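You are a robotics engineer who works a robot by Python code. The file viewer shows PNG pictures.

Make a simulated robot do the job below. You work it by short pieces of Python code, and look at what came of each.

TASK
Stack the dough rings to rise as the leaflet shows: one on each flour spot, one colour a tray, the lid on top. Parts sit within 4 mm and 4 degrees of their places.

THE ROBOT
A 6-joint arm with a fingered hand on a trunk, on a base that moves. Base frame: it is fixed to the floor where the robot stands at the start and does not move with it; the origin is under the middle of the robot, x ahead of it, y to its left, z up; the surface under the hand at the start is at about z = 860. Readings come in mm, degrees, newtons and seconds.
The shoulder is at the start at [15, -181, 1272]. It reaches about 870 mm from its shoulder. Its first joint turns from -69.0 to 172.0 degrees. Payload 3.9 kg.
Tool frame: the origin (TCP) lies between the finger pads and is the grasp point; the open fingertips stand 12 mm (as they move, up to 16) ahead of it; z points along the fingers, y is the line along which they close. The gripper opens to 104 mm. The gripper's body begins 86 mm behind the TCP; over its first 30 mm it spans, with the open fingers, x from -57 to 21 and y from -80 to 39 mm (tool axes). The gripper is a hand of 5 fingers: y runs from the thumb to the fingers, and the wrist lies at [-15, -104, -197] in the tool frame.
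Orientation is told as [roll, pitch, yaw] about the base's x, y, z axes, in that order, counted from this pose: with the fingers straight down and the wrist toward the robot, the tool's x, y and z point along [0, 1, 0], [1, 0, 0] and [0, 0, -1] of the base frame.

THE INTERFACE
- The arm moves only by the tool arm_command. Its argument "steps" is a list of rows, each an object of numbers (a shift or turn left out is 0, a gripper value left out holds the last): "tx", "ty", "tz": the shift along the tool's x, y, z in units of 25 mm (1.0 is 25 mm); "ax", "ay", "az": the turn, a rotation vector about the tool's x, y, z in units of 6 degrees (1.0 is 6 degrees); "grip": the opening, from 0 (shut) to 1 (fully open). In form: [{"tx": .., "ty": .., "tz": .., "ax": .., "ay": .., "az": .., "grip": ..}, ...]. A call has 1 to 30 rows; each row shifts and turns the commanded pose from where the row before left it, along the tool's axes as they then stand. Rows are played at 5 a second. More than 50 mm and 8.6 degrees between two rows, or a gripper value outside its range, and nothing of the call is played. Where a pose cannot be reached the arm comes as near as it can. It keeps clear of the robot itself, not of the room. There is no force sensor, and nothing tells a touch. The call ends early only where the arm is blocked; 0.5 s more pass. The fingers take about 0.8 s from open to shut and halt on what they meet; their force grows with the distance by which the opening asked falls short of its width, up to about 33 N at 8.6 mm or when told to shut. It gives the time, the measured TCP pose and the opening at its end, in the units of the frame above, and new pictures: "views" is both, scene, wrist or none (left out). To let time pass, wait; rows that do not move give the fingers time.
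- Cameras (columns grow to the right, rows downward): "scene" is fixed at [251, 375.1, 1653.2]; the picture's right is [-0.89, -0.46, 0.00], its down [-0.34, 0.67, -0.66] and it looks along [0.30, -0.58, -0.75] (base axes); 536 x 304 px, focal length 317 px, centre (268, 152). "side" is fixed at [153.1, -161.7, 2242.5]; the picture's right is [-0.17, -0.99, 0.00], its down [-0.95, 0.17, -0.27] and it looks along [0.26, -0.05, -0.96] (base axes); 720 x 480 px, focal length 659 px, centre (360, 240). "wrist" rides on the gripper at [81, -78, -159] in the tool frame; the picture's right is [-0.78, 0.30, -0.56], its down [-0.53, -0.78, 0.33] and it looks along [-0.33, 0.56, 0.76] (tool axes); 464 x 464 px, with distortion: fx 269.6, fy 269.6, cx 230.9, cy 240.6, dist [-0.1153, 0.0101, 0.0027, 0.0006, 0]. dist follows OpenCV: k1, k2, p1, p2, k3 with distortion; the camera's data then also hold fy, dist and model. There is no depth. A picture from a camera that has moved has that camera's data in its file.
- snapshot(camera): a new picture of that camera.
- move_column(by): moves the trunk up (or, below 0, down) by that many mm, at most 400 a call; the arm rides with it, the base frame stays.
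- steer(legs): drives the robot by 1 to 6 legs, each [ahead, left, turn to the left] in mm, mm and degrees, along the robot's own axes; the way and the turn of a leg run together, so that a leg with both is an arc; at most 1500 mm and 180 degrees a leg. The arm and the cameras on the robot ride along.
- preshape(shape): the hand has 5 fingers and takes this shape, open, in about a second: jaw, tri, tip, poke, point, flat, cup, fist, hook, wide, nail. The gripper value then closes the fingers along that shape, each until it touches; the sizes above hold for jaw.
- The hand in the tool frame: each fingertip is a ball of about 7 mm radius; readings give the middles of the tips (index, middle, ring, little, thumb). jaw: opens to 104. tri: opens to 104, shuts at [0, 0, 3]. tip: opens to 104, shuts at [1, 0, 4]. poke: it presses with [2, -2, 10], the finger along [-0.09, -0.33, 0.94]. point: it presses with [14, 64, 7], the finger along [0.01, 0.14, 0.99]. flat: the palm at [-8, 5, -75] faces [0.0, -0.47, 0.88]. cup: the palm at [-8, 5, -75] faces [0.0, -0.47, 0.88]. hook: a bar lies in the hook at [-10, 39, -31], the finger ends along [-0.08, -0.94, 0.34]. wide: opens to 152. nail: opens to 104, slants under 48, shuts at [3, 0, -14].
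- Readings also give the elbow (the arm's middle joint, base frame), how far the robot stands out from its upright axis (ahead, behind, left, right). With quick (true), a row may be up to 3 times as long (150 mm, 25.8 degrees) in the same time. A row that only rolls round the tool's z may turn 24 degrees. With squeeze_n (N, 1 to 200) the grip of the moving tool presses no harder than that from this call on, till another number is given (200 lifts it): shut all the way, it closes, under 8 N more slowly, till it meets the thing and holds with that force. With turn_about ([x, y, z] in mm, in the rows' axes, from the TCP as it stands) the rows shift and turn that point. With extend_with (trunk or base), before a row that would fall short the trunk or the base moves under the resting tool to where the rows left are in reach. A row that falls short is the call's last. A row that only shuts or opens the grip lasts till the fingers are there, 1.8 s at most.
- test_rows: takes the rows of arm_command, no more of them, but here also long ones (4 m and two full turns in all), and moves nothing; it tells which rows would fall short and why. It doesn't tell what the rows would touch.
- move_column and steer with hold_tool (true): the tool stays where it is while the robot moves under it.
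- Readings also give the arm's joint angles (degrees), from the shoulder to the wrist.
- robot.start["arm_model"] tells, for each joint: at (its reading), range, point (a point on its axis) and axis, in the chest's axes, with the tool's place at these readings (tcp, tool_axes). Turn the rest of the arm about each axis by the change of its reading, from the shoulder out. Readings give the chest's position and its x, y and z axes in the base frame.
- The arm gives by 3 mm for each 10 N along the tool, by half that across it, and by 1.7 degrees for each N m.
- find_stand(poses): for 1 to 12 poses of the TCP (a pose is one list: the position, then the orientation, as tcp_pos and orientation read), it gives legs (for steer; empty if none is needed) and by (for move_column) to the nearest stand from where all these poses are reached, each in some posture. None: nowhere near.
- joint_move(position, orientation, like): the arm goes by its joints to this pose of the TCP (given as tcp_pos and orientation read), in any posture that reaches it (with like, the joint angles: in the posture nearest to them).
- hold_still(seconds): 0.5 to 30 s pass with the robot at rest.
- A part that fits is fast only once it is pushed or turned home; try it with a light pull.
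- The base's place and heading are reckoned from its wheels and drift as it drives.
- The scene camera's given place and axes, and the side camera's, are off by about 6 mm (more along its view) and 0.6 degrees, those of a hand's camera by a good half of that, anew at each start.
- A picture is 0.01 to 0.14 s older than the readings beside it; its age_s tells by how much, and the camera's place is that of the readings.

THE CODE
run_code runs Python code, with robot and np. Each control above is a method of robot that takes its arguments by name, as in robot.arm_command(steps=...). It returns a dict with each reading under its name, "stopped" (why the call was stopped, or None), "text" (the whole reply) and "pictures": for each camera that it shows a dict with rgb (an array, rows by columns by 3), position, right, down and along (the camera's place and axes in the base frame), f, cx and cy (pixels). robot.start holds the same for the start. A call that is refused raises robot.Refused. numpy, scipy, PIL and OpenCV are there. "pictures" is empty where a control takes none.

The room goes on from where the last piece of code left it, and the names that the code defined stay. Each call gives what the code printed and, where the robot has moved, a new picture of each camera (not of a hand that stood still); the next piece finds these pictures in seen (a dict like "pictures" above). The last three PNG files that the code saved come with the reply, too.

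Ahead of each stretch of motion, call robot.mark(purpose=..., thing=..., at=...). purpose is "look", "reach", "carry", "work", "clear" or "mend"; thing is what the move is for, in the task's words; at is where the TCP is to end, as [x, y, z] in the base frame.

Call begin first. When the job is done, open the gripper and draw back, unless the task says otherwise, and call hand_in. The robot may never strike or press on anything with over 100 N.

Request:
begin()

```text
The code runs in /workdir/runs/start0.
time_s: 0.0
tcp_pos: [458.4, -372.6, 1065.0]
orientation: [0.0, -0.1, 0.0]
gripper_width: 103.6
shape: jaw
fingertips: [[6.8, 58.4, 2.8], [-11.4, 59.1, 3.9], [-28.2, 58.7, 0.0], [-42.4, 56.9, -19.3], [-0.4, -59.2, 1.6]]
joint angles: [17.2, 53.1, 0.0, 124.6, 48.2, -91.5, 26.9]
elbow: [100.8, -447.1, 1089.7]
trunk travel left (down, up): [-375.0, 82.0]
robot x, y, heading: [-3.6, 4.2, 0.1]
stands out: [534.0, 284.0, 284.0, 530.0]
chest position: [-24.6, -4.5, 1271.5]
chest axes: [[0.9998, 0.0001, -0.0197], [0.0, 1.0, 0.0036], [0.0197, -0.0036, 0.9998]]
at 0 s; pictures: scene, wrist, side
```

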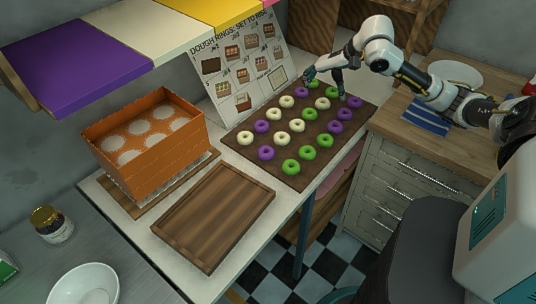

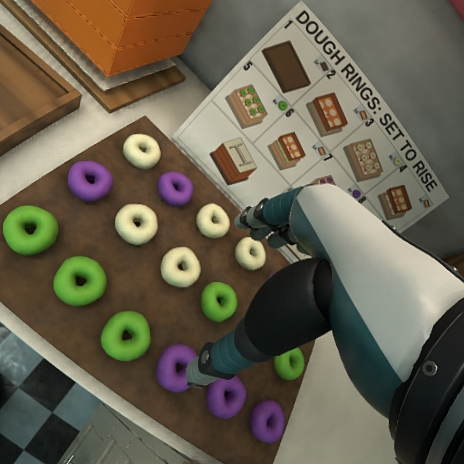

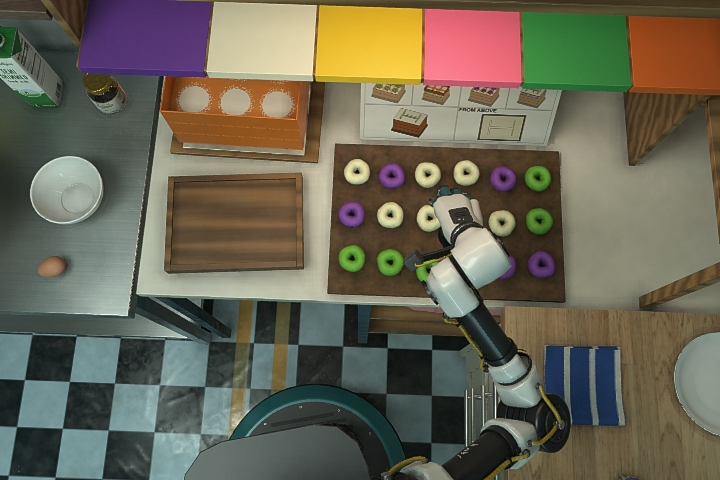

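```python
from PIL import Image
import cv2
print(robot.start.keys())
print(robot.start['text'])
print(robot.start['arm_model'])
P=robot.start['pictures']
for k,v in P.items():
    print(k,{a:b for a,b in v.items() if a!='rgb'})
def up(rgb,box,s,name):
    im=Image.fromarray(rgb).crop(box)
    im=im.resize((int(im.width*s),int(im.height*s)),Image.BICUBIC)
    im.save(name)
up(P['wrist']['rgb'],(170,0,464,280),4,'a.png')
up(P['scene']['rgb'],(170,0,310,140),8,'b.png')
up(P['side']['rgb'],(130,60,590,320),3,'c.png')
```

```text
dict_keys(['stopped', 'text', 'time_s', 'tcp_pos', 'orientation', 'gripper_width', 'shape', 'fingertips', 'joint angles', 'elbow', 'trunk travel left (down, up)', 'robot x, y, heading', 'stands out', 'chest position', 'chest axes', 'pictures', 'arm_model'])
time_s: 0.0
tcp_pos: [458.4, -372.6, 1065.0]
orientation: [0.0, -0.1, 0.0]
gripper_width: 103.6
shape: jaw
fingertips: [[6.8, 58.4, 2.8], [-11.4, 59.1, 3.9], [-28.2, 58.7, 0.0], [-42.4, 56.9, -19.3], [-0.4, -59.2, 1.6]]
joint angles: [17.2, 53.1, 0.0, 124.6, 48.2, -91.5, 26.9]
elbow: [100.8, -447.1, 1089.7]
trunk travel left (down, up): [-375.0, 82.0]
robot x, y, heading: [-3.6, 4.2, 0.1]
stands out: [534.0, 284.0, 284.0, 530.0]
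chest position: [-24.6, -4.5, 1271.5]
chest axes: [[0.9998, 0.0001, -0.0197], [0.0, 1.0, 0.0036], [0.0197, -0.0036, 0.9998]]
{'at': [17.18, 53.08, 0.0, 124.62, 48.23, -91.51, 26.94], 'range': [[-66.0, 170.0], [-23.0, 147.0], [0.0, 0.0], [2.0, 144.0], [-164.0, 164.0], [-115.0, 115.0], [-172.0, 172.0]], 'point': [[39.3, -107.1, 1.4], [39.3, -176.8, 1.7], [56.9, -256.4, -55.0], [126.6, -442.0, -178.4], [213.6, -417.4, -132.3], [376.8, -378.4, 2.3], [410.8, -378.6, -41.0]], 'axis': [[-0.0001, -1.0, 0.0036], [-0.9552, -0.001, -0.2959], [0.0, 0.0, 0.0], [-0.2366, -0.5979, 0.7658], [0.6851, 0.4562, 0.5679], [0.3562, -0.8898, 0.2852], [0.6172, -0.0051, -0.7868]], 'slides': [False, False, False, False, False, False, False], 'tcp': [485.1, -364.6, -193.0], 'tool_axes': [[0.0003, 1.0, -0.0062], [0.9998, -0.0002, 0.0194], [0.0194, -0.0062, -0.9998]]}
scene {'position': array([ 251. ,  375.1, 1653.2]), 'right': array([-0.8902, -0.4556,  0.    ]), 'down': array([-0.3435,  0.6713, -0.6567]), 'along': array([ 0.2992, -0.5846, -0.7541]), 'f': 316.8, 'cx': 268.0, 'cy': 152.0, 'age_s': 0.093}
wrist {'position': array([ 378.2, -291.9, 1223.6]), 'right': array([ 0.2967, -0.776 ,  0.5566]), 'down': array([-0.7769, -0.5351, -0.3318]), 'along': array([ 0.5553, -0.334 , -0.7617]), 'f': 269.6, 'cx': 230.9, 'cy': 240.6, 'fy': 269.6, 'dist': array([-0.1153,  0.0101,  0.0027,  0.0006,  0.    ]), 'model': 'radial', 'age_s': 0.037}
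side {'position': array([ 153.1, -161.7, 2242.5]), 'right': array([-0.1721, -0.9851,  0.    ]), 'down': array([-0.949 ,  0.1659, -0.268 ]), 'along': array([ 0.264 , -0.0461, -0.9634]), 'f': 659.4, 'cx': 360.0, 'cy': 240.0, 'age_s': 0.067}
at 0 s; pictures: a.png, b.png, c.png
```

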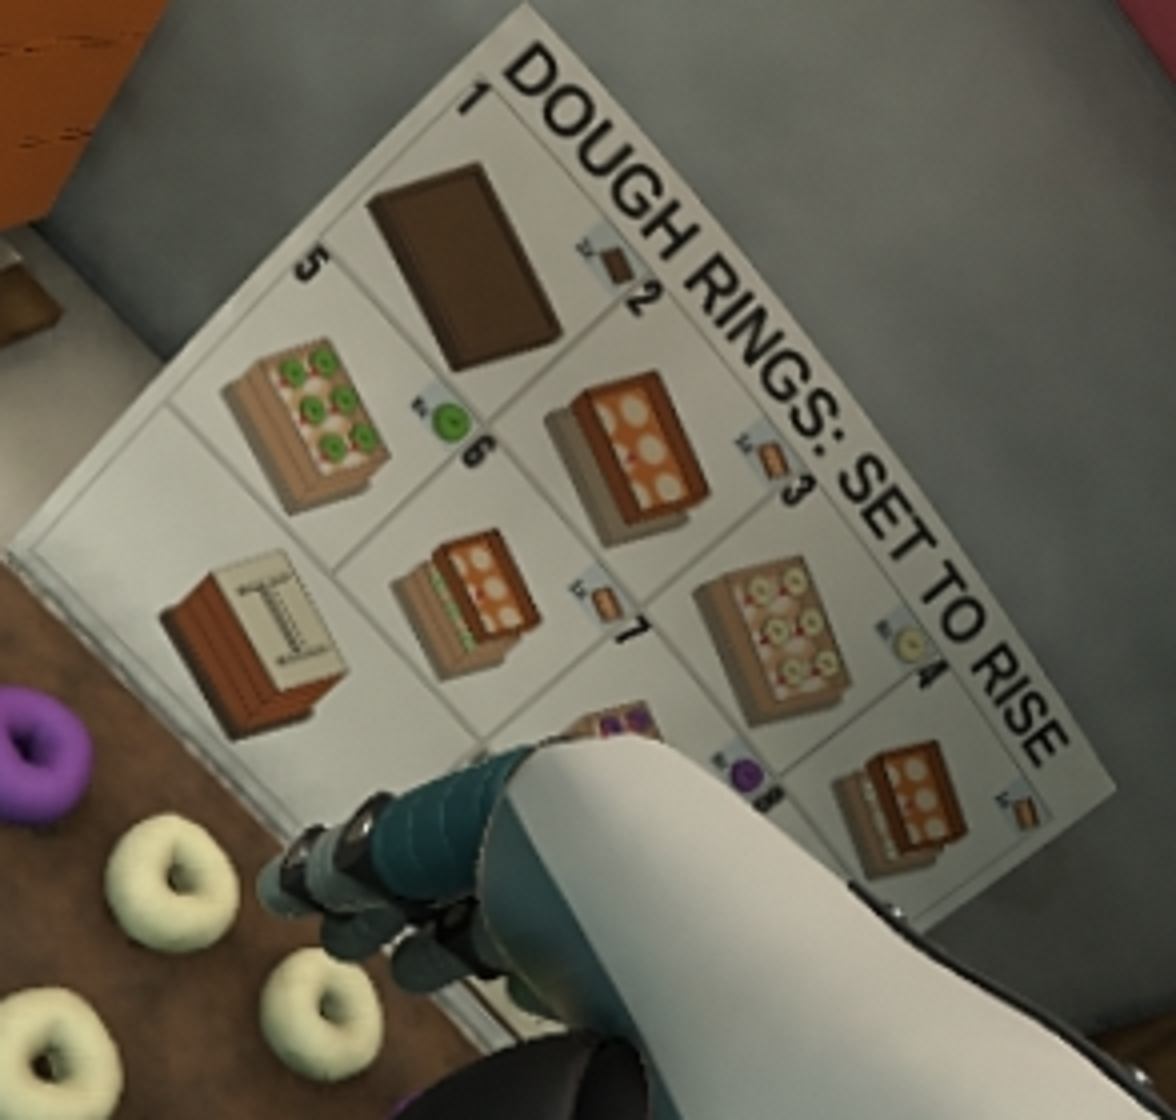

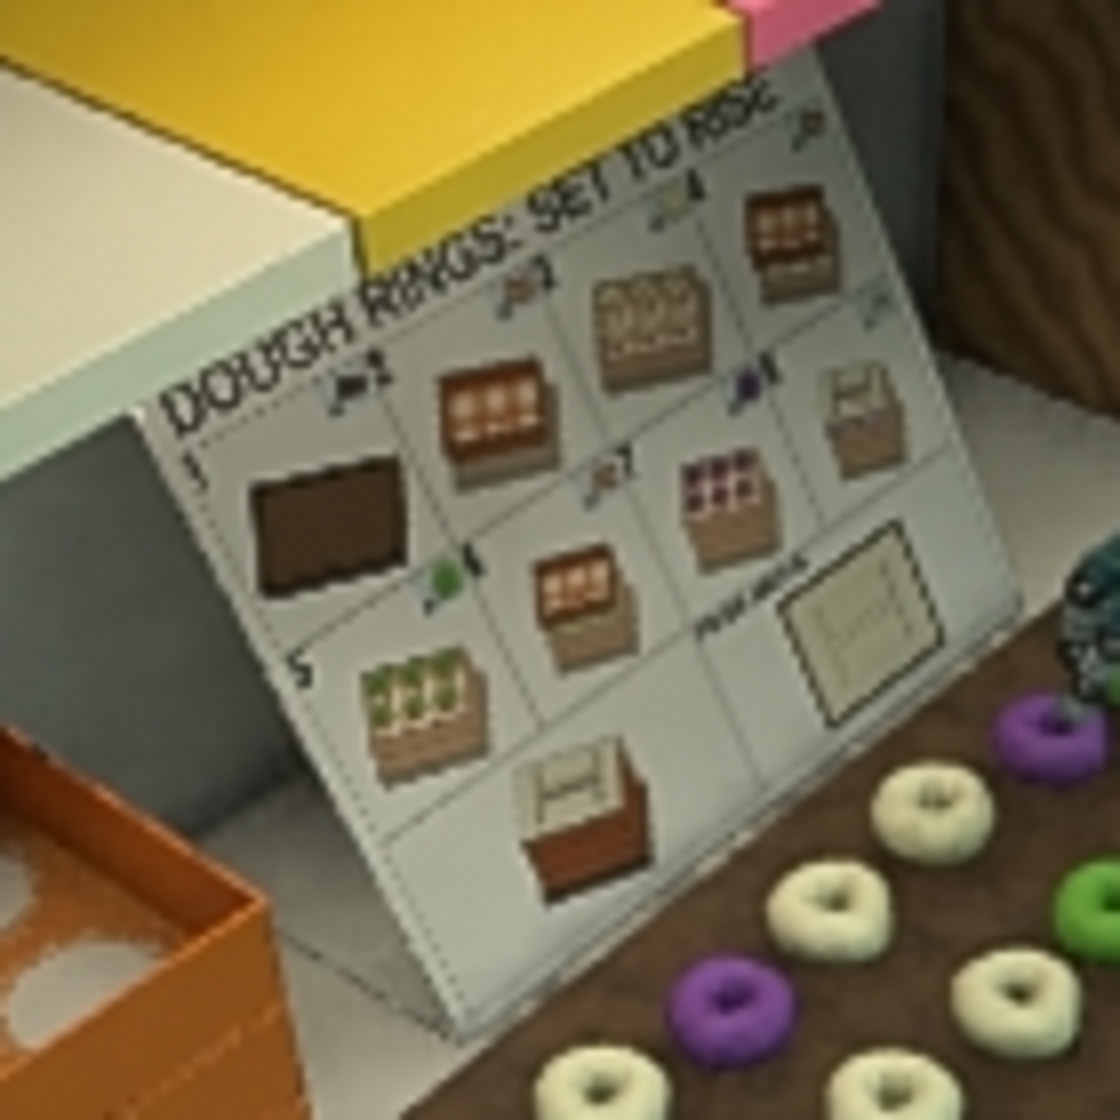

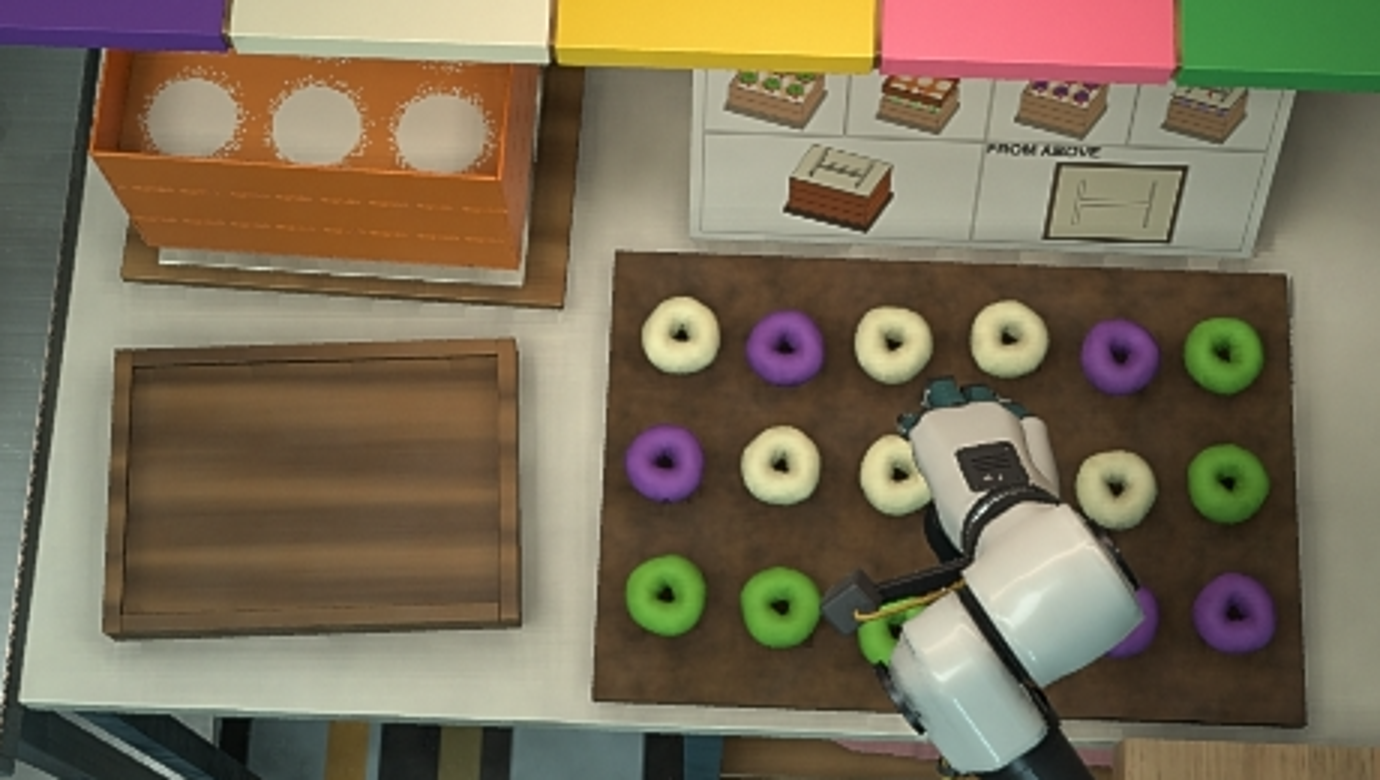

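```python
up(P['scene']['rgb'],(65,75,295,290),5.5,'a.png')
up(P['side']['rgb'],(140,60,340,290),5.5,'b.png')
up(P['wrist']['rgb'],(0,0,232,200),5.5,'c.png')
```

```text
at 0 s; pictures: a.png, b.png, c.png
```

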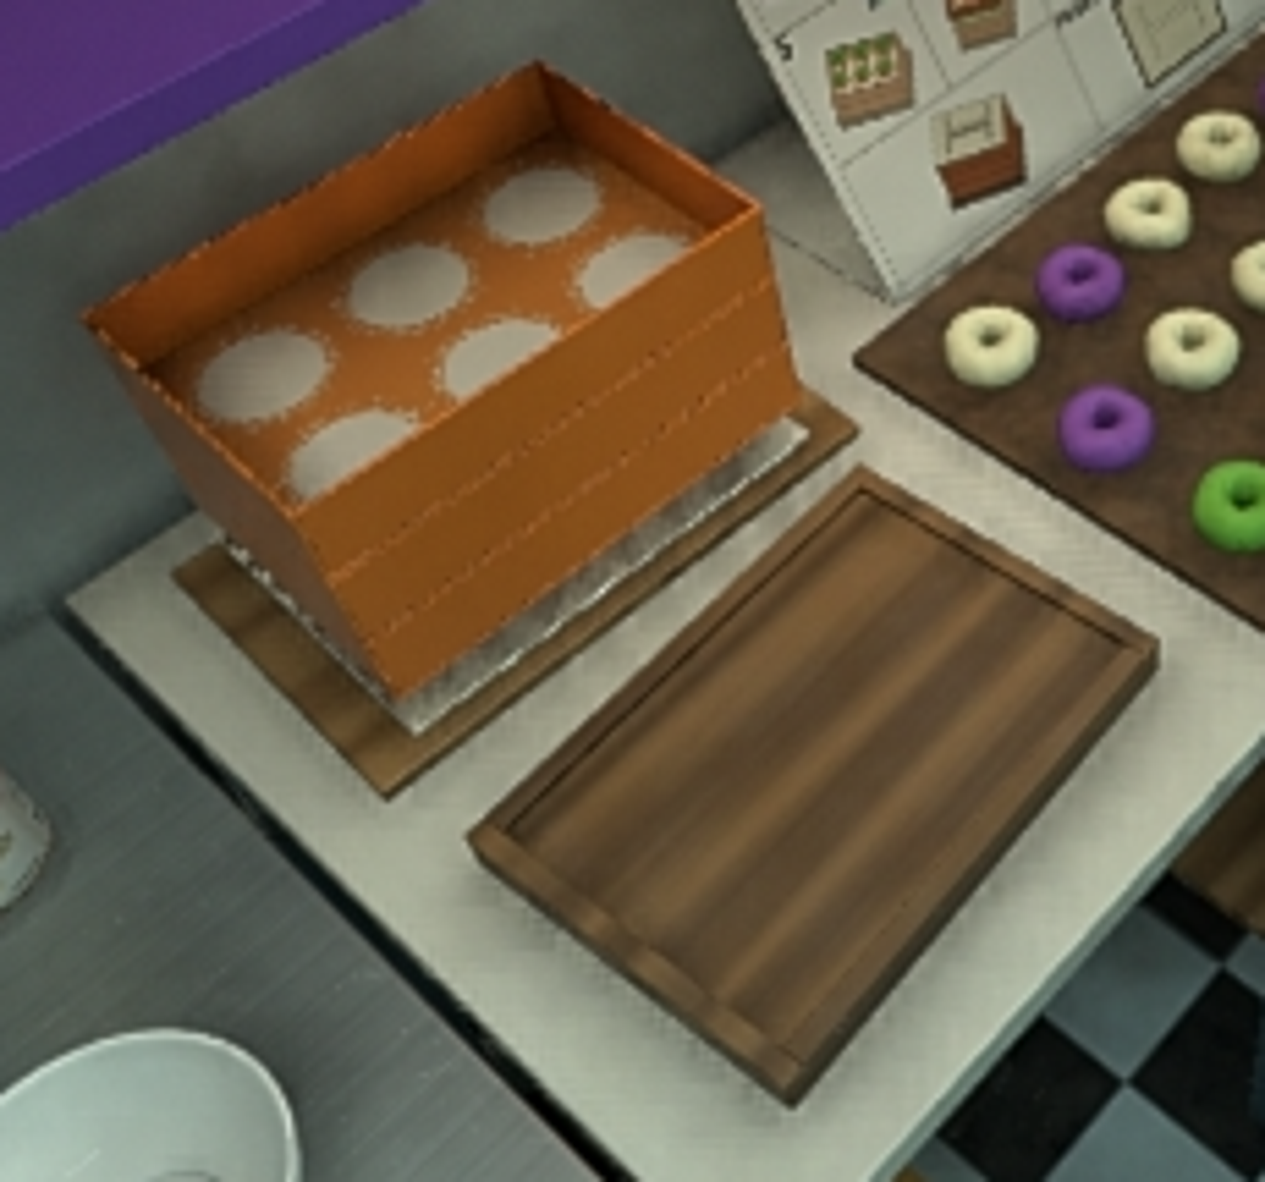

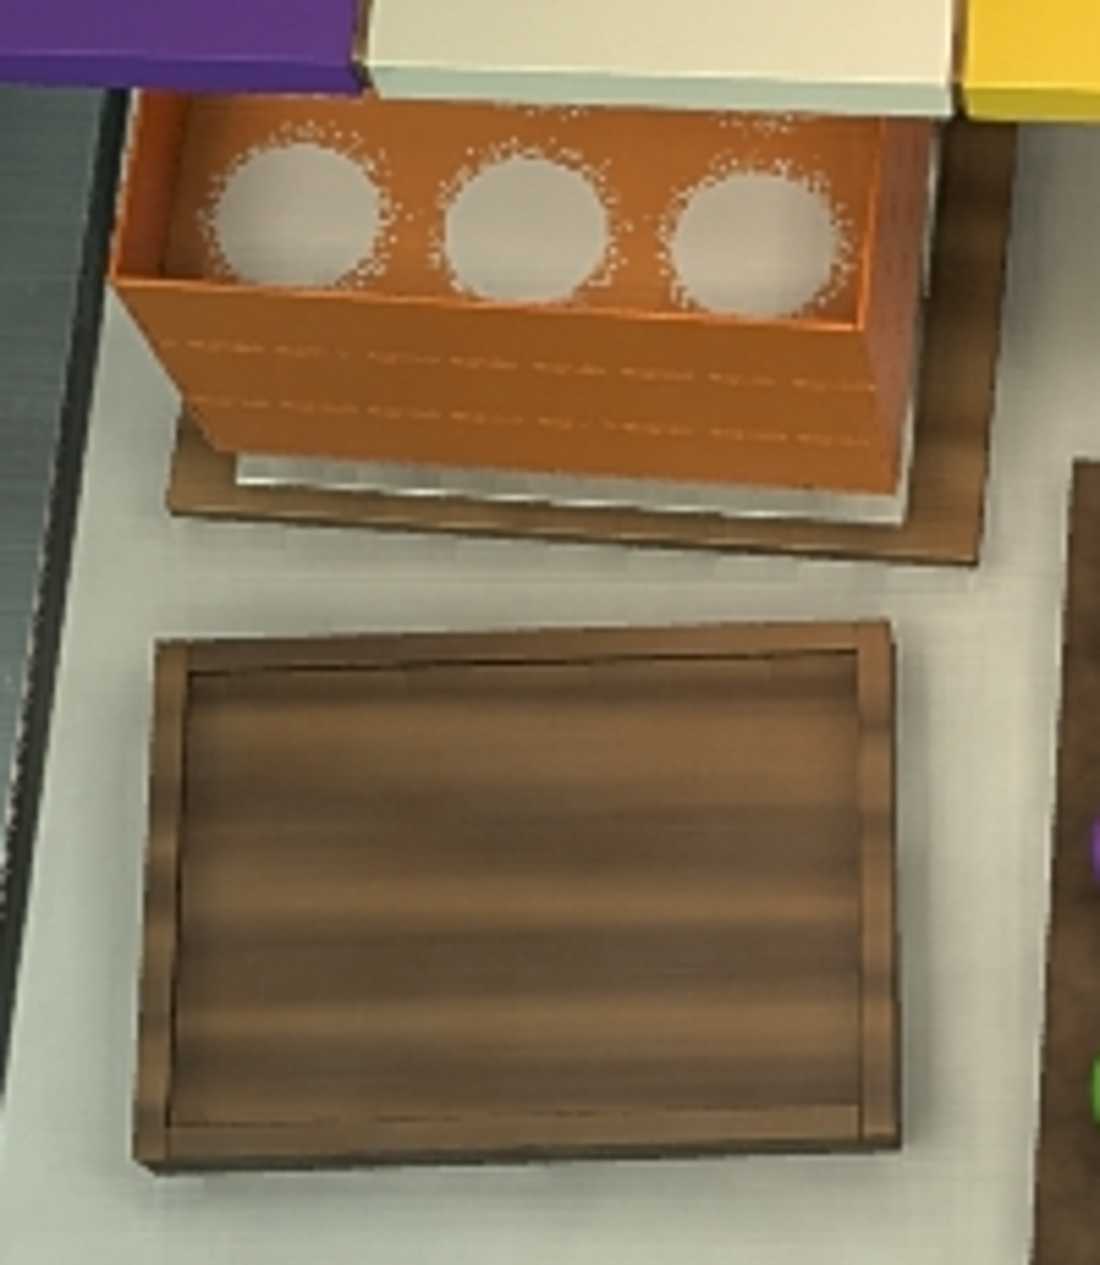

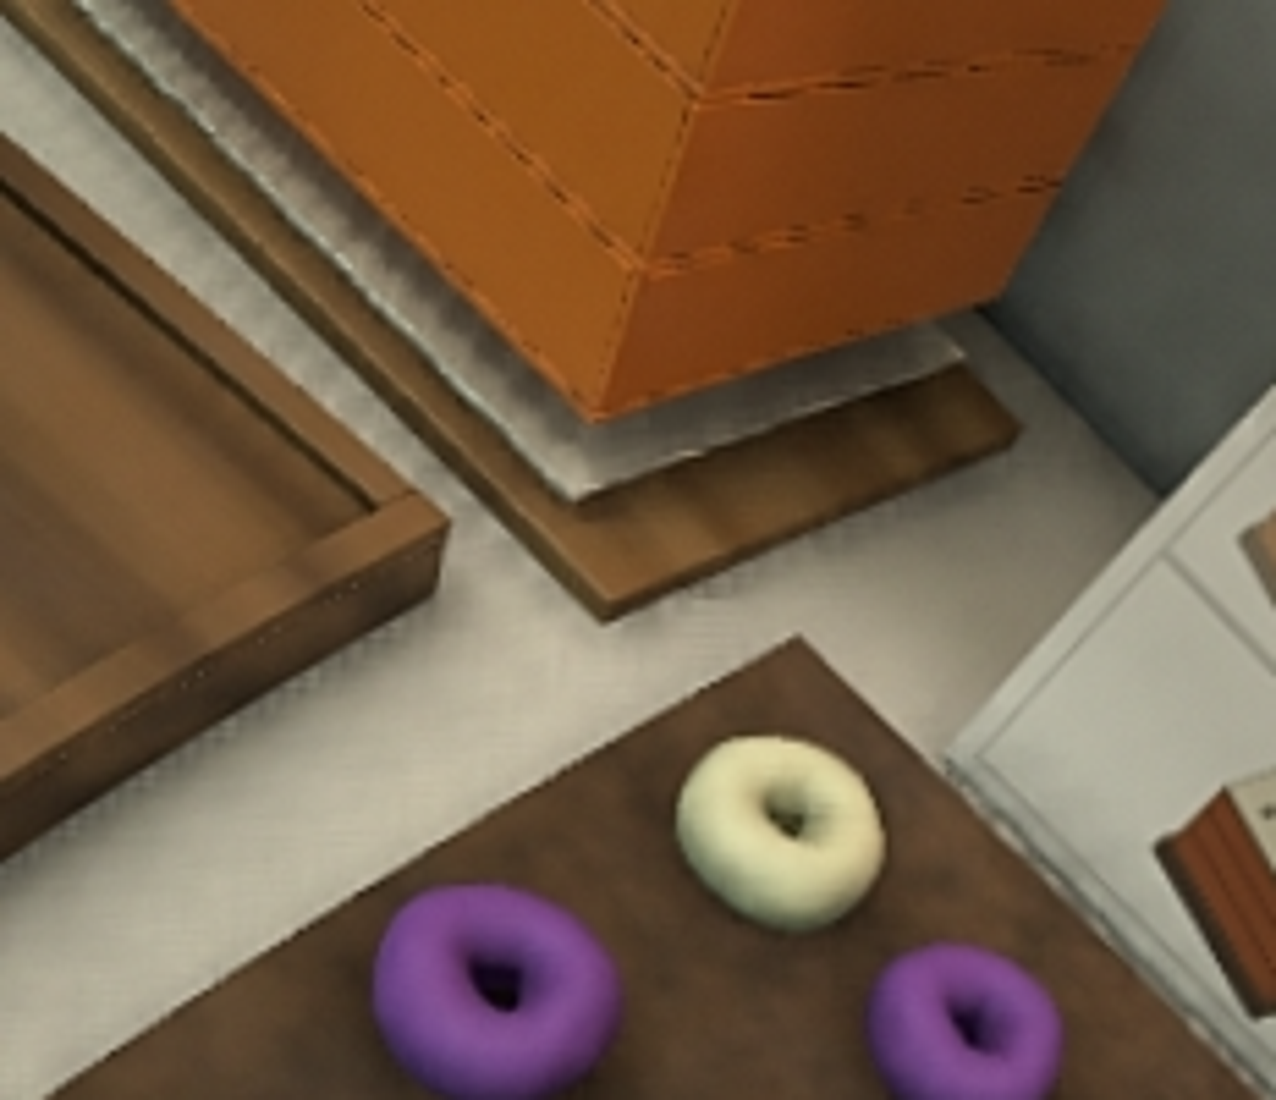

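```python
from scipy.spatial.transform import Rotation as Rot
from scipy.optimize import least_squares
np.set_printoptions(precision=2,suppress=True,linewidth=160)
def camR(c):
    M=np.array([c['right'],c['down'],c['along']],float)
    U,_,V=np.linalg.svd(M); return U@V
def proj(c,X):
    X=np.atleast_2d(np.array(X,float)); q=(X-c['position'])@camR(c).T
    x=q[:,0]/q[:,2]; y=q[:,1]/q[:,2]
    if 'dist' in c:
        k1,k2,p1,p2,k3=c['dist']; r2=x*x+y*y; d=1+k1*r2+k2*r2**2+k3*r2**3
        x,y=x*d+2*p1*x*y+p2*(r2+2*x*x), y*d+p1*(r2+2*y*y)+2*p2*x*y
    return np.c_[c['f']*x+c['cx'],c.get('fy',c['f'])*y+c['cy']]
def ray(c,uv):
    uv=np.atleast_2d(np.array(uv,float))
    x=(uv[:,0]-c['cx'])/c['f']; y=(uv[:,1]-c['cy'])/c.get('fy',c['f'])
    if 'dist' in c:
        k1,k2,p1,p2,k3=c['dist']; xd,yd=x.copy(),y.copy()
        for i in range(40):
            r2=x*x+y*y; d=1+k1*r2+k2*r2**2+k3*r2**3
            x=(xd-2*p1*x*y-p2*(r2+2*x*x))/d; y=(yd-p1*(r2+2*y*y)-2*p2*x*y)/d
    D=np.c_[x,y,np.ones_like(x)]@camR(c)
    return D/np.linalg.norm(D,axis=1)[:,None]
def onz(c,uv,z):
    D=ray(c,uv); t=(z-c['position'][2])/D[:,2]
    return c['position']+D*t[:,None]
def tri(obs):
    A=np.zeros((3,3));b=np.zeros(3)
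    for c,uv in obs:
        d=ray(c,uv)[0]; M=np.eye(3)-np.outer(d,d); A+=M; b+=M@c['position']
    X=np.linalg.solve(A,b)
    return X,[np.round(proj(c,X)[0]-uv,1) for c,uv in obs]
S0,D0,W0=P['scene'],P['side'],P['wrist']
s=lambda x,y:np.array([65+x/5.5,75+y/5.5])
d=lambda x,y:np.array([140+x/5.5,60+y/5.5])
w=lambda x,y:np.array([x/5.5,y/5.5])
pts={
'tray top NL':[(S0,s(297,517)),(D0,d(112,279))],
'tray top NR':[(S0,s(762,208)),(D0,d(863,328))],
'tray bot NL':[(S0,s(399,698)),(D0,d(220,450))],
'tray bot NR':[(S0,s(803,396)),(D0,d(897,494)),(W0,w(596,423))],
'lid NL':[(S0,s(416,735)),(D0,d(237,483))],
'lid NR':[(S0,s(808,433)),(D0,d(906,525)),(W0,w(578,502))],
'mat NL':[(S0,s(387,795)),(D0,d(168,511))],
'mat NR':[(S0,s(858,428)),(D0,d(978,561)),(W0,w(606,600))],
'base FL':[(S0,s(467,836)),(D0,d(157,641))],
'base FR':[(S0,s(861,464)),(D0,d(890,620)),(W0,w(449,521))],
'base NR':[(S0,s(1160,641)),(D0,d(900,1139))],
'base NL':[(S0,s(790,1088)),(D0,d(134,1159))],
'board FL':[(S0,s(853,357)),(D0,d(1073,459)),(W0,w(799,635))],
'ring0':[(S0,s(991,346)),(D0,np.array([130+681/3,60+335/3])),(W0,w(781,832))],
'spot NL':[(S0,s(355,465)),(D0,d(298,218))],
}
for k,o in pts.items(): print(k,*tri(o))
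print('far top',onz(S0,[s(82,318),s(540,60)],1035))
print('awning')
print(tri([(S0,np.array([170+352/8,222/8])),(D0,np.array([130+551/3,60+42/3]))]))
print(tri([(S0,np.array([170+362/8,282/8])),(D0,np.array([130+551/3,60+64/3]))]))
```

```text
tray top NL [ 800.16  120.72 1048.33] [array([-4.6, -1.4]), array([3.3, 4.7])]
tray top NR [ 733.02 -141.54 1049.76] [array([-3.6, -1.6]), array([2.5, 5.2])]
tray bot NL [799.11 121.52 901.41] [array([-3.7, -1.2]), array([2.5, 4.2])]
tray bot NR [ 728.67 -139.32  911.06] [array([-3.3, -2. ]), array([1.2, 4.8]), array([-0.1,  1.1])]
lid NL [799.46 123.36 868.22] [array([-3.6, -1.2]), array([2.4, 4.1])]
lid NR [ 730.24 -139.63  878.6 ] [array([-3.1, -2.2]), array([0.8, 4.2]), array([-0.7,  1.7])]
mat NL [795.95 154.26 858.25] [array([-4. , -1.2]), array([2.6, 4.4])]
mat NR [ 713.16 -164.27  868.62] [array([-3.2, -2.5]), array([0.1, 4.6]), array([-0.4,  2.4])]
base FL [730.51 159.41 880.17] [array([-4. , -1.4]), array([2.4, 4.5])]
base FR [ 684.87 -126.9   889.19] [array([-3.5, -2.4]), array([0.7, 5. ]), array([-0.3,  1.8])]
base NR [477.93 -99.53 880.02] [array([-3.1, -1.6]), array([1. , 4.7])]
base NL [518.62 189.48 884.95] [array([-4., -2.]), array([1.4, 5. ])]
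board FL [ 748.38 -210.88  870.27] [array([-3.6, -2.6]), array([0.9, 5.2]), array([-0.8,  1.9])]
ring0 [ 668.86 -247.11  882.18] [array([-3.4, -2.2]), array([0.9, 5.1]), array([-0.4,  1.5])]
spot NL [841.84  61.97 998.16] [array([-3.8, -1.2]), array([2.8, 4.2])]
far top [[ 985.33   68.07 1035.  ]
 [ 917.59 -199.85 1035.  ]]
awning
(array([ 687.04, -184.52, 1294.97]), [array([-4. , -2.1]), array([2.9, 5.6])])
(array([ 684.36, -182.62, 1277.77]), [array([-3.7, -1.9]), array([2.7, 5.2])])
at 0 s; pictures: none, as the robot has not moved
```

```python
up(D0['rgb'],(0,0,720,480),2,'a.png')
up(S0['rgb'],(200,0,536,304),4,'b.png')
up(W0['rgb'],(0,100,364,464),3.5,'c.png')
for n,uv,z in [('table NL',(137,293),860),('table NR',(640,308),860),('counter corner',(504,308),900),('counter edge',(507,480),900),('base front',(310,386),300),('awn L',(78,66),1290),('awn R',(715,88),1290),('awn back',(320,5),1330)]:
    print(n,onz(D0,uv,z))
```

```text
table NL [[498.31 259.89 860.  ]]
table NR [[ 282.89 -785.66  860.  ]]
counter corner [[ 327.23 -492.4   900.  ]]
counter edge [[   1.53 -421.54  900.  ]]
base front [[280.22 -37.67 300.  ]]
awn L [[ 780.55  191.91 1290.  ]]
awn R [[ 565.19 -811.04 1290.  ]]
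awn back [[ 797.25 -209.5  1330.  ]]
at 0 s; pictures: a.png, b.png, c.png
```

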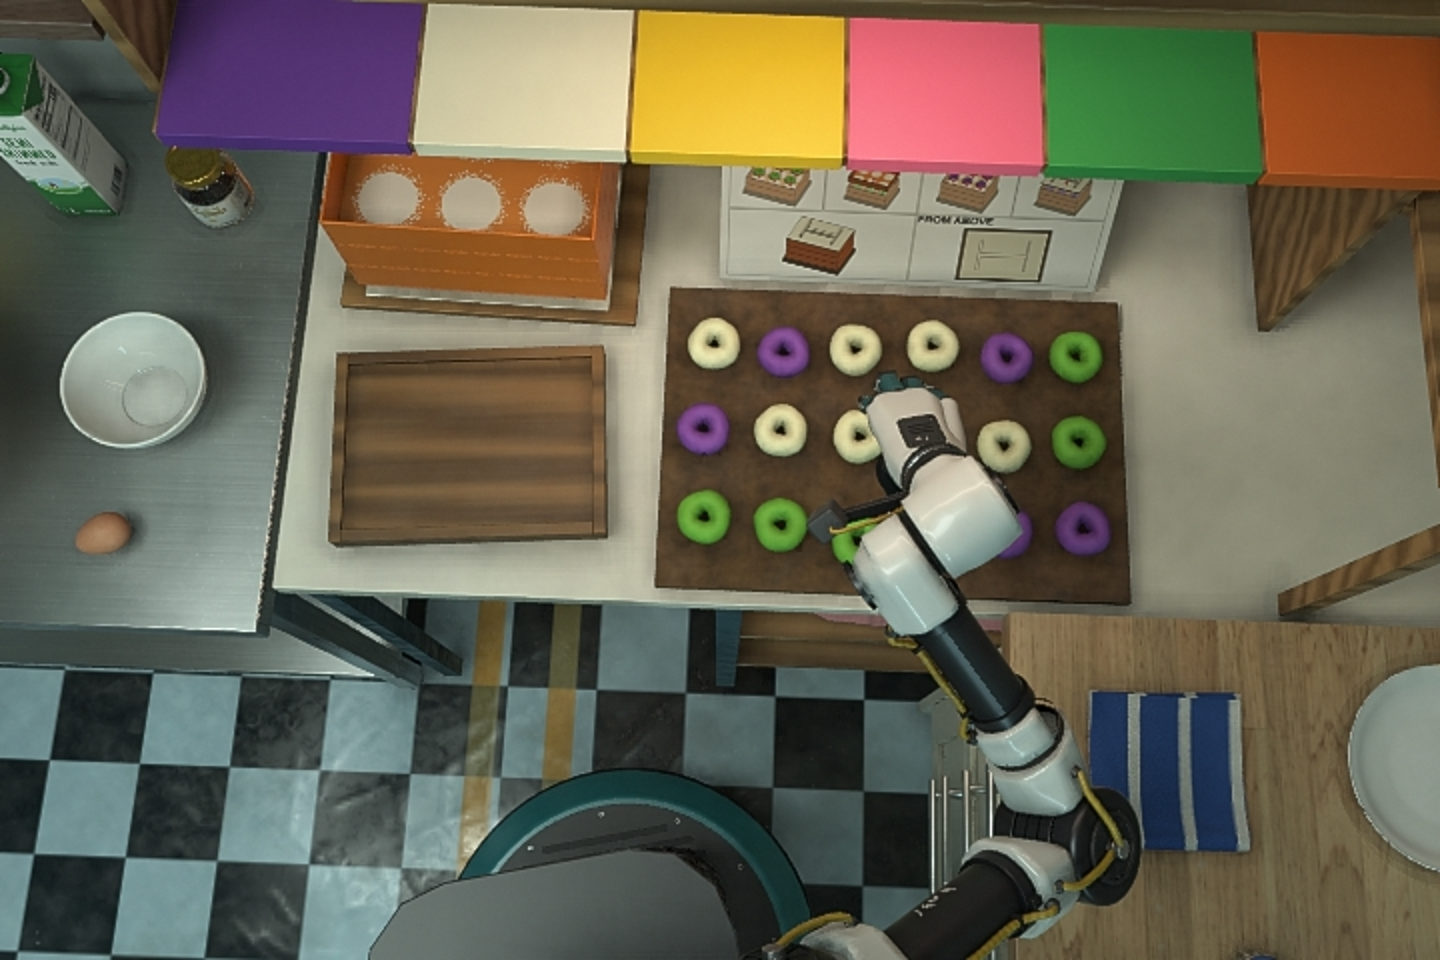

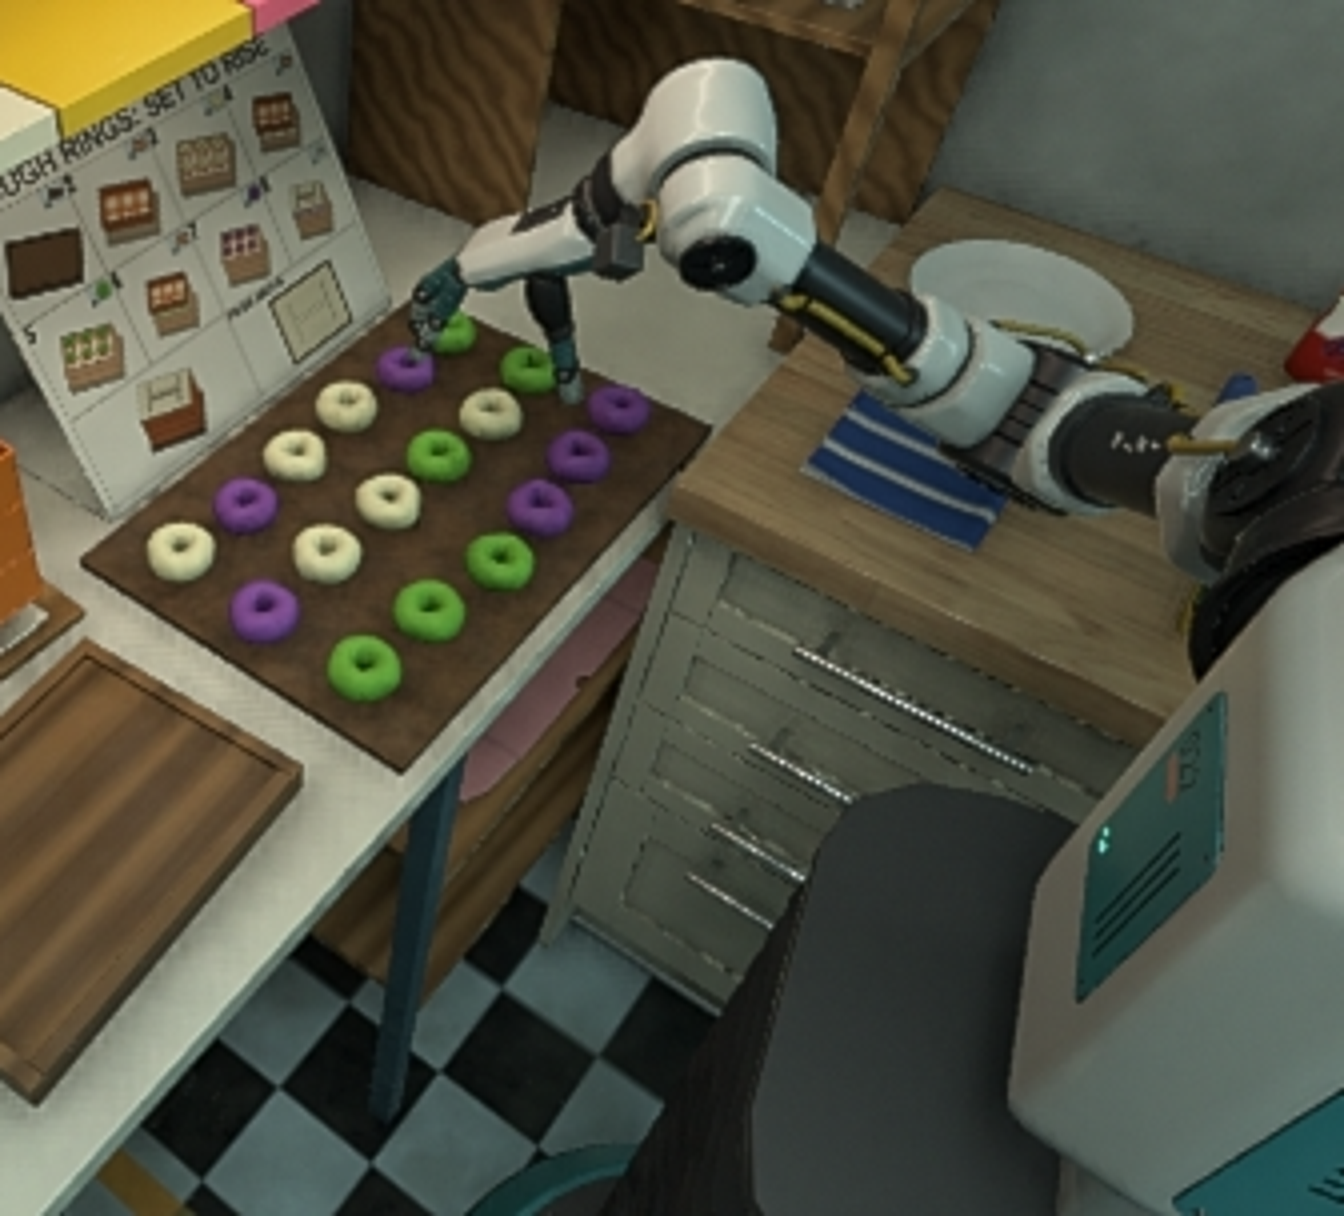

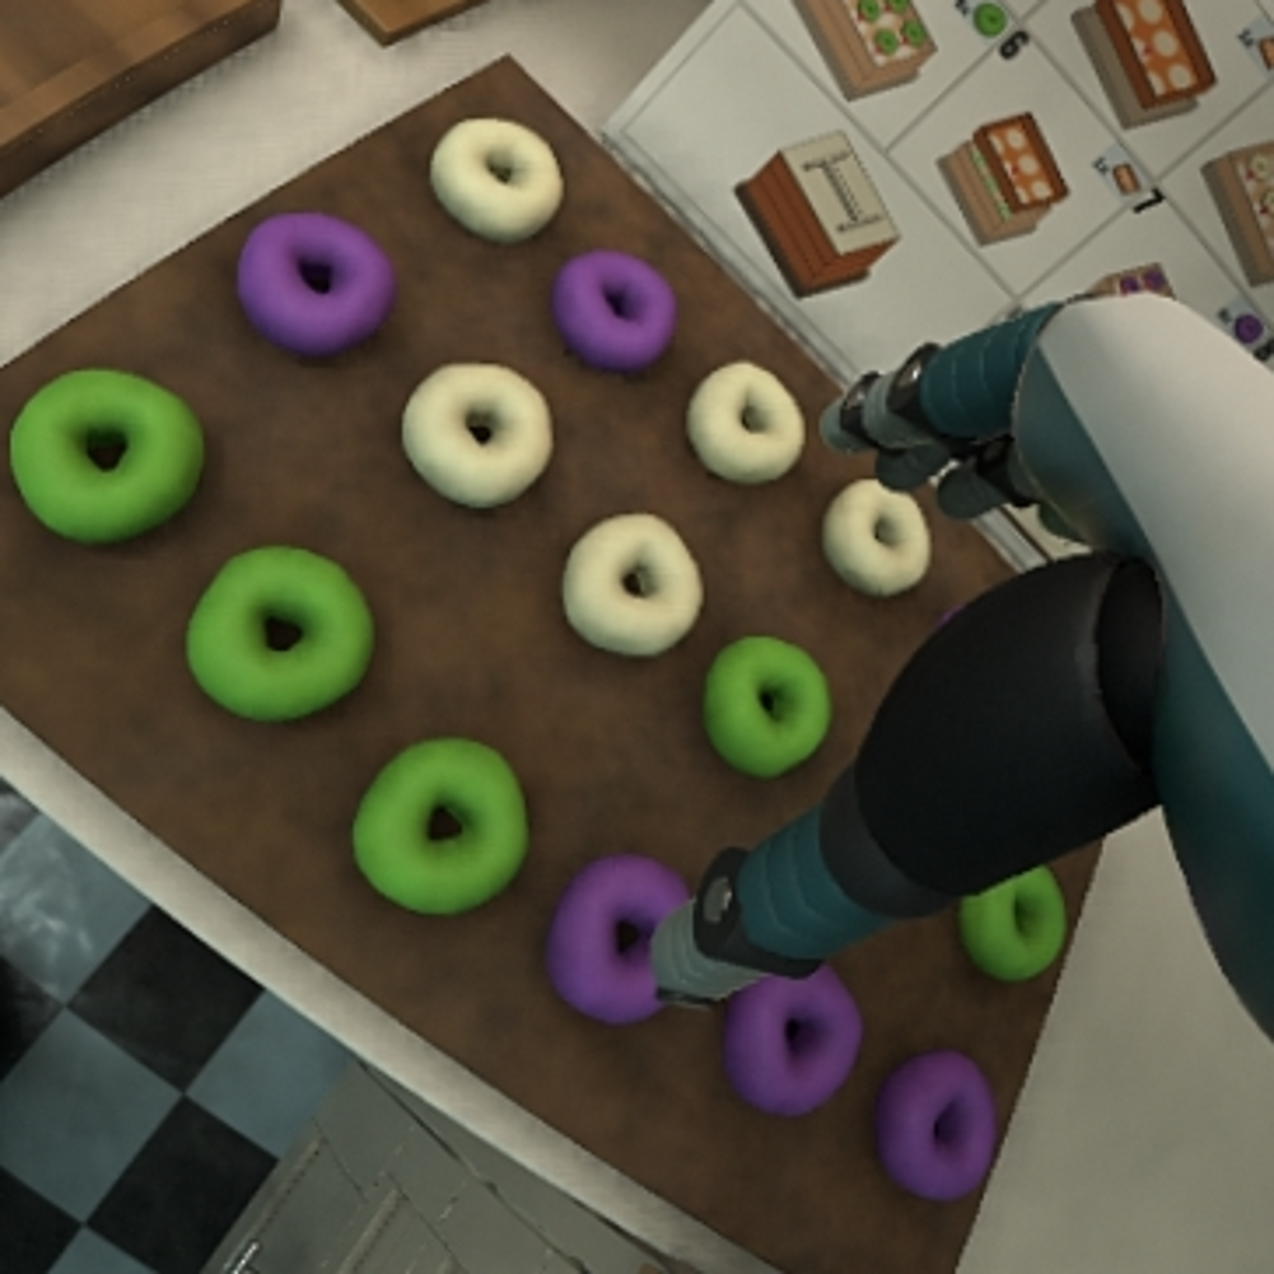

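```python
lib=r'''
import numpy as np, cv2
from PIL import Image, ImageDraw
from scipy.ndimage import map_coordinates, gaussian_filter1d
from scipy.spatial.transform import Rotation as Rot
from scipy.optimize import least_squares
def corr(c,k):
    R=camR(c); R2=Rot.from_rotvec(np.radians(k[3:6])).as_matrix()@R
    o=dict(c); o['position']=np.array(c['position'])+R.T@np.array(k[:3]); o['right'],o['down'],o['along']=R2
    return o
def sample(img,uv):
    return np.stack([map_coordinates(img[...,i].astype(float),[uv[...,1]-0.5,uv[...,0]-0.5],order=1,mode='nearest') for i in range(img.shape[2])],-1)
def find_edges(img,p,n,rng=3.0,minq=6,dirc=None):
    ts=np.arange(-rng-1.5,rng+1.51,0.25)
    uv=p[:,None,:]+ts[None,:,None]*n[:,None,:]
    pr=sample(img,uv)
    g=gaussian_filter1d(pr,2.0,axis=1,order=1,mode='nearest')*4
    m=np.linalg.norm(g,axis=2) if dirc is None else np.maximum(0,g@(np.array(dirc)/np.linalg.norm(dirc)))
    m2=m.copy(); m2[:,np.abs(ts)>rng]=0
    i=m2.argmax(1); i=np.clip(i,1,len(ts)-2); a=np.arange(len(p))
    y0,y1,y2=m[a,i-1],m[a,i],m[a,i+1]
    den=y0-2*y1+y2; off=np.where(den<-1e-9,0.5*(y0-y2)/np.minimum(den,-1e-9),0)
    t=ts[i]+np.clip(off,-1,1)*0.25
    H,W=img.shape[:2]
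    ok=(y1>minq)&(y1>=y0)&(y1>=y2)&(p[:,0]>3)&(p[:,0]<W-3)&(p[:,1]>3)&(p[:,1]<H-3)
    return p+t[:,None]*n,ok,y1
TH=np.linspace(0,2*np.pi,48,endpoint=False)
def torus_sil(c,C,R,r,axis=(0,0,1),th=TH):
    a=np.array(axis,float); a/=np.linalg.norm(a)
    e1=np.cross([0,1,0],a); e1/=np.linalg.norm(e1); e2=np.cross(a,e1)
    u=np.cos(th)[:,None]*e1+np.sin(th)[:,None]*e2
    Q=np.array(C)+R*u; v=Q-c['position']
    A=(v*u).sum(1); B=v@a; L=np.hypot(A,B)
    ph0=np.arctan2(B,A); dl=np.arccos(np.clip(-r/L,-1,1))
    p1=ph0+dl; p2=ph0-dl; ph=np.where(np.cos(p1)>np.cos(p2),p1,p2)
    N=np.cos(ph)[:,None]*u+np.sin(ph)[:,None]*a
    X=Q+r*N
    p=proj(c,X); q=proj(c,X+N); n=q-p
    t=np.roll(p,-1,0)-np.roll(p,1,0); nn=np.c_[t[:,1],-t[:,0]]; nn/=np.linalg.norm(nn,axis=1)[:,None]
    nn*=np.sign((nn*n).sum(1))[:,None]
    return p,nn
def show(rgb,box,s,name,pts=(),lines=()):
    im=Image.fromarray(rgb).crop(box); im=im.resize((int(im.width*s),int(im.height*s)),Image.BICUBIC)
    dr=ImageDraw.Draw(im)
    for L,col in lines:
        q=(np.array(L)-box[:2])*s; dr.line([tuple(x) for x in q],fill=col,width=1)
    for L,col in pts:
        for x,y in (np.atleast_2d(L)-box[:2])*s: dr.ellipse([x-1.5,y-1.5,x+1.5,y+1.5],fill=col)
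    im.save(name)
def rz(a):
    a=np.radians(a); return np.array([[np.cos(a),-np.sin(a),0],[np.sin(a),np.cos(a),0],[0,0,1]])
R0=np.array([[0,1,0],[1,0,0],[0,0,-1.]]).T
def Rof(o): return Rot.from_euler('xyz',o,degrees=True).as_matrix()@R0
def oof(R): return Rot.from_matrix(R@R0.T).as_euler('xyz',degrees=True)
'''
exec(lib)
# hand-picked ring centres
sc=lambda x,y:np.array([200+x/4,y/4]); sd=lambda x,y:np.array([130+x/3,60+y/3]); wr=lambda x,y:np.array([x/3.5,100+y/3.5])
RS={(0,0):(sc(181,551),sd(681,335),wr(497,179)),(0,1):(sc(246,505),sd(785,348),wr(614,311)),(0,2):(sc(295,455),sd(893,345),wr(746,423)),(0,3):(sc(346,406),sd(1009,338),wr(877,537)),(0,4):(sc(406,369),sd(1120,357),None),(0,5):(None,sd(1224,355),None),
(1,0):(sc(265,612),sd(665,463),wr(316,284)),(1,1):(sc(327,553),sd(780,465),wr(478,435)),(1,2):(sc(388,502),None,wr(632,585)),(1,3):(sc(439,455),None,wr(767,706)),(1,4):(sc(490,414),sd(1115,489),None),(1,5):(sc(529,370),sd(1228,483),wr(1012,920)),
(2,0):(sc(364,668),sd(666,595),wr(107,456)),(2,1):(sc(429,610),sd(781,607),wr(280,633)),(2,2):(sc(501,561),None,wr(441,826)),(2,3):(sc(540,507),None,wr(626,939)),(2,4):(sc(578,456),None,wr(792,1034)),(2,5):(sc(619,409),sd(1235,612),wr(936,1126))}
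COL={k:'cpccpg pccgcg gggppp'.split()[k[0]][k[1]] for k in RS}
obs=[]
names=list(RS)+list(pts)
kindof={id(S0):0,id(D0):1,id(W0):2}
cams0=[S0,D0,W0]
for i,k in enumerate(RS):
    for j,uv in enumerate(RS[k]):
        if uv is not None: obs.append((i,j,uv))
for i,k in enumerate(pts):
    if k in('spot NL',): continue
    for c,uv in pts[k]: obs.append((len(RS)+i,kindof[id(c)],uv))
X0=np.array([onz(cams0[[j for ii,j,u in obs if ii==i][0]],[u for ii,j,u in obs if ii==i][0],880)[0] if any(ii==i for ii,_,_ in obs) else np.zeros(3) for i in range(len(names))])
sig=np.array([[4,4,8,.6,.6,.6],[4,4,8,.6,.6,.6],[2.5,2.5,3,.35,.35,.35]])
def res(x):
    K=x[:18].reshape(3,6); zr=x[18]; X=x[19:].reshape(-1,3)
    cs=[corr(c,k) for c,k in zip(cams0,K)]
    r=[(proj(cs[j],X[i])[0]-uv)/0.4 for i,j,uv in obs]
    return np.r_[np.concatenate(r),(K/sig).ravel(),(X[:18,2]-zr)/0.5,(X-X0).ravel()*1e-4]
o=least_squares(res,np.r_[np.zeros(18),880,X0.ravel()],loss='soft_l1')
K=o.x[:18].reshape(3,6); print(K,o.x[18]); X=o.x[19:].reshape(-1,3)
for n,x in zip(names,X): print(n,x)
print(np.abs(o.fun[:2*len(obs)]).mean()*.4)
```

```text
[[-2.41 -1.79 -1.06 -0.31  0.38  0.05]
 [ 1.52  2.71  0.22  0.38  0.    0.01]
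 [-0.45 -0.15  0.08  0.22  0.21  0.12]] 885.1104530451126
(0, 0) [ 666.15 -245.98  885.14]
(0, 1) [ 643.35 -319.52  885.15]
(0, 2) [ 633.7  -397.19  885.2 ]
(0, 3) [ 623.18 -481.54  885.1 ]
(0, 4) [ 594.77 -558.44  885.11]
(0, 5) [ 583.24 -633.47  885.11]
(1, 0) [ 571.93 -218.7   885.06]
(1, 1) [ 555.47 -299.99  885.1 ]
(1, 2) [ 535.08 -381.65  885.06]
(1, 3) [ 519.37 -456.41  885.16]
(1, 4) [ 497.65 -532.06  885.12]
(1, 5) [ 487.47 -612.71  885.07]
(2, 0) [ 475.84 -203.16  884.97]
(2, 1) [ 453.99 -280.57  885.13]
(2, 2) [ 422.93 -357.66  885.16]
(2, 3) [ 414.98 -435.14  885.11]
(2, 4) [ 407.   -513.89  885.1 ]
(2, 5) [ 394.14 -594.71  885.14]
tray top NL [ 791.69  122.58 1059.04]
tray top NR [ 728.07 -138.31 1057.42]
tray bot NL [790.33 122.94 913.94]
tray bot NR [ 726.53 -138.32  911.39]
lid NL [790.63 124.69 881.19]
lid NR [ 727.64 -139.14  880.7 ]
mat NL [787.   155.28 871.85]
mat NR [ 709.9  -163.3   872.29]
base FL [723.   160.22 892.29]
base FR [ 682.32 -126.31  891.44]
base NR [475.28 -98.79 885.56]
base NL [515.16 189.4  891.58]
board FL [ 745.74 -209.91  873.05]
ring0 [ 666.35 -246.    884.64]
spot NL [0. 0. 0.]
0.14221694303125465
at 0 s; pictures: none, as the robot has not moved
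```

```python
AM=robot.start['arm_model']
q0=np.array(AM['at']); JP=np.array(AM['point']); JA=np.array(AM['axis']); JR=np.array(AM['range'])
JI=[0,1,3,4,5,6]
def fk(q,chest_p,chest_ax,full=False):
    R=np.eye(3); t=np.zeros(3); ps=[]
    for j in JI:
        ps.append(R@JP[j]+t)
        a=JA[j]/np.linalg.norm(JA[j]); Rj=Rot.from_rotvec(a*np.radians(q[j]-q0[j])).as_matrix()
        t=t+R@(JP[j]-Rj@JP[j]); R=R@Rj
    Cx=np.array(chest_ax).T
    p=Cx@(R@np.array(AM['tcp'])+t)+chest_p; Rt=Cx@R@np.array(AM['tool_axes']).T
    if full: return p,Rt,[Cx@x+chest_p for x in ps]
    return p,Rt
def ik(p,R,qi,cp,ca):
    def f(x):
        q=np.array(qi,float); q[JI]=x; pp,RR=fk(q,cp,ca)
        return np.r_[pp-p,Rot.from_matrix(RR@R.T).as_rotvec()*300]
    o=least_squares(f,np.clip(np.array(qi,float)[JI],JR[JI,0]+.1,JR[JI,1]-.1),bounds=(JR[JI,0],JR[JI,1]),max_nfev=60)
    q=np.array(qi,float); q[JI]=o.x
    return q,np.linalg.norm(o.fun)
cp0=np.array(robot.start['chest position']); ca0=np.array(robot.start['chest axes'])
print(fk(q0,cp0,ca0,True))
poses={'tray':[759,-8,1040,0,0,-13.7],'tray3':[759,-8,945,0,0,-13.7],'lid':[850,-30,900,0,0,-13.7],'put1':[508,44,920,0,0,-8],'put3':[508,44,1030,0,0,-8],'lidput':[599,31,1060,0,0,-8],
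'r00':[666,-246,885,0,0,0],'r05':[583,-633,885,0,0,0],'r25':[394,-595,885,0,0,0],'r20':[476,-203,885,0,0,0],'sFL':[651,107,900,0,0,0],'sNL':[570,119,1000,0,0,0]}
for k,v in poses.items():
    q,e=ik(np.array(v[:3]),Rof(v[3:]),q0,cp0,ca0); print(k,q,round(e,1))
print(robot.find_stand(poses=list(poses.values()))['text'])
print(robot.find_stand(poses=[poses[k] for k in poses if k!='lid'])['text'])
```

```text
(array([ 456.6 , -368.36, 1067.67]), array([[ 0.,  1., -0.],
       [ 1., -0., -0.],
       [-0., -0., -1.]]), [array([  14.72, -111.6 , 1271.74]), array([  14.73, -181.3 , 1271.79]), array([  98.46, -445.85, 1089.05]), array([ 186.35, -421.4 , 1133.52]), array([ 352.17, -382.87, 1265.01]), array([ 385.31, -382.91, 1221.05])])
tray [ 82.26 -20.9    0.     5.41 -27.45 -55.3   42.68] 23.8
tray3 [ 73.61 -20.21   0.     4.42 -33.64 -46.17  47.79] 34.7
lid [ 70.41 -16.16   0.     4.21 -35.6  -35.45  48.54] 115.8
put1 [ 29.29 -23.     0.    84.03 -15.92 -81.66   9.05] 125.4
put3 [  41.56  -23.      0.     90.    -14.73 -100.91    9.25] 136.2
lidput [ 56.41 -23.     0.    65.8  -18.4  -91.18  16.54] 85.5
r00 [ 43.57   2.02   0.    59.73   2.21 -65.23  -1.12] 0.0
r05 [ 60.99  38.87   0.    18.83  43.42 -53.14 -45.49] 33.4
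r25 [-24.82  82.75   0.    88.24  86.18 -26.92  -3.85] 0.0
r20 [ 10.66  -5.83   0.   111.74  -5.2  -84.21  -2.17] 0.0
sFL [ 70.49 -23.     0.     2.   -18.85 -39.52  28.97] 75.3
sNL [ 55.52 -23.     0.    54.62  -7.77 -81.02  11.93] 144.2
legs: None
by: None
legs: None
by: None
at 0 s; pictures: scene, wrist, side
```

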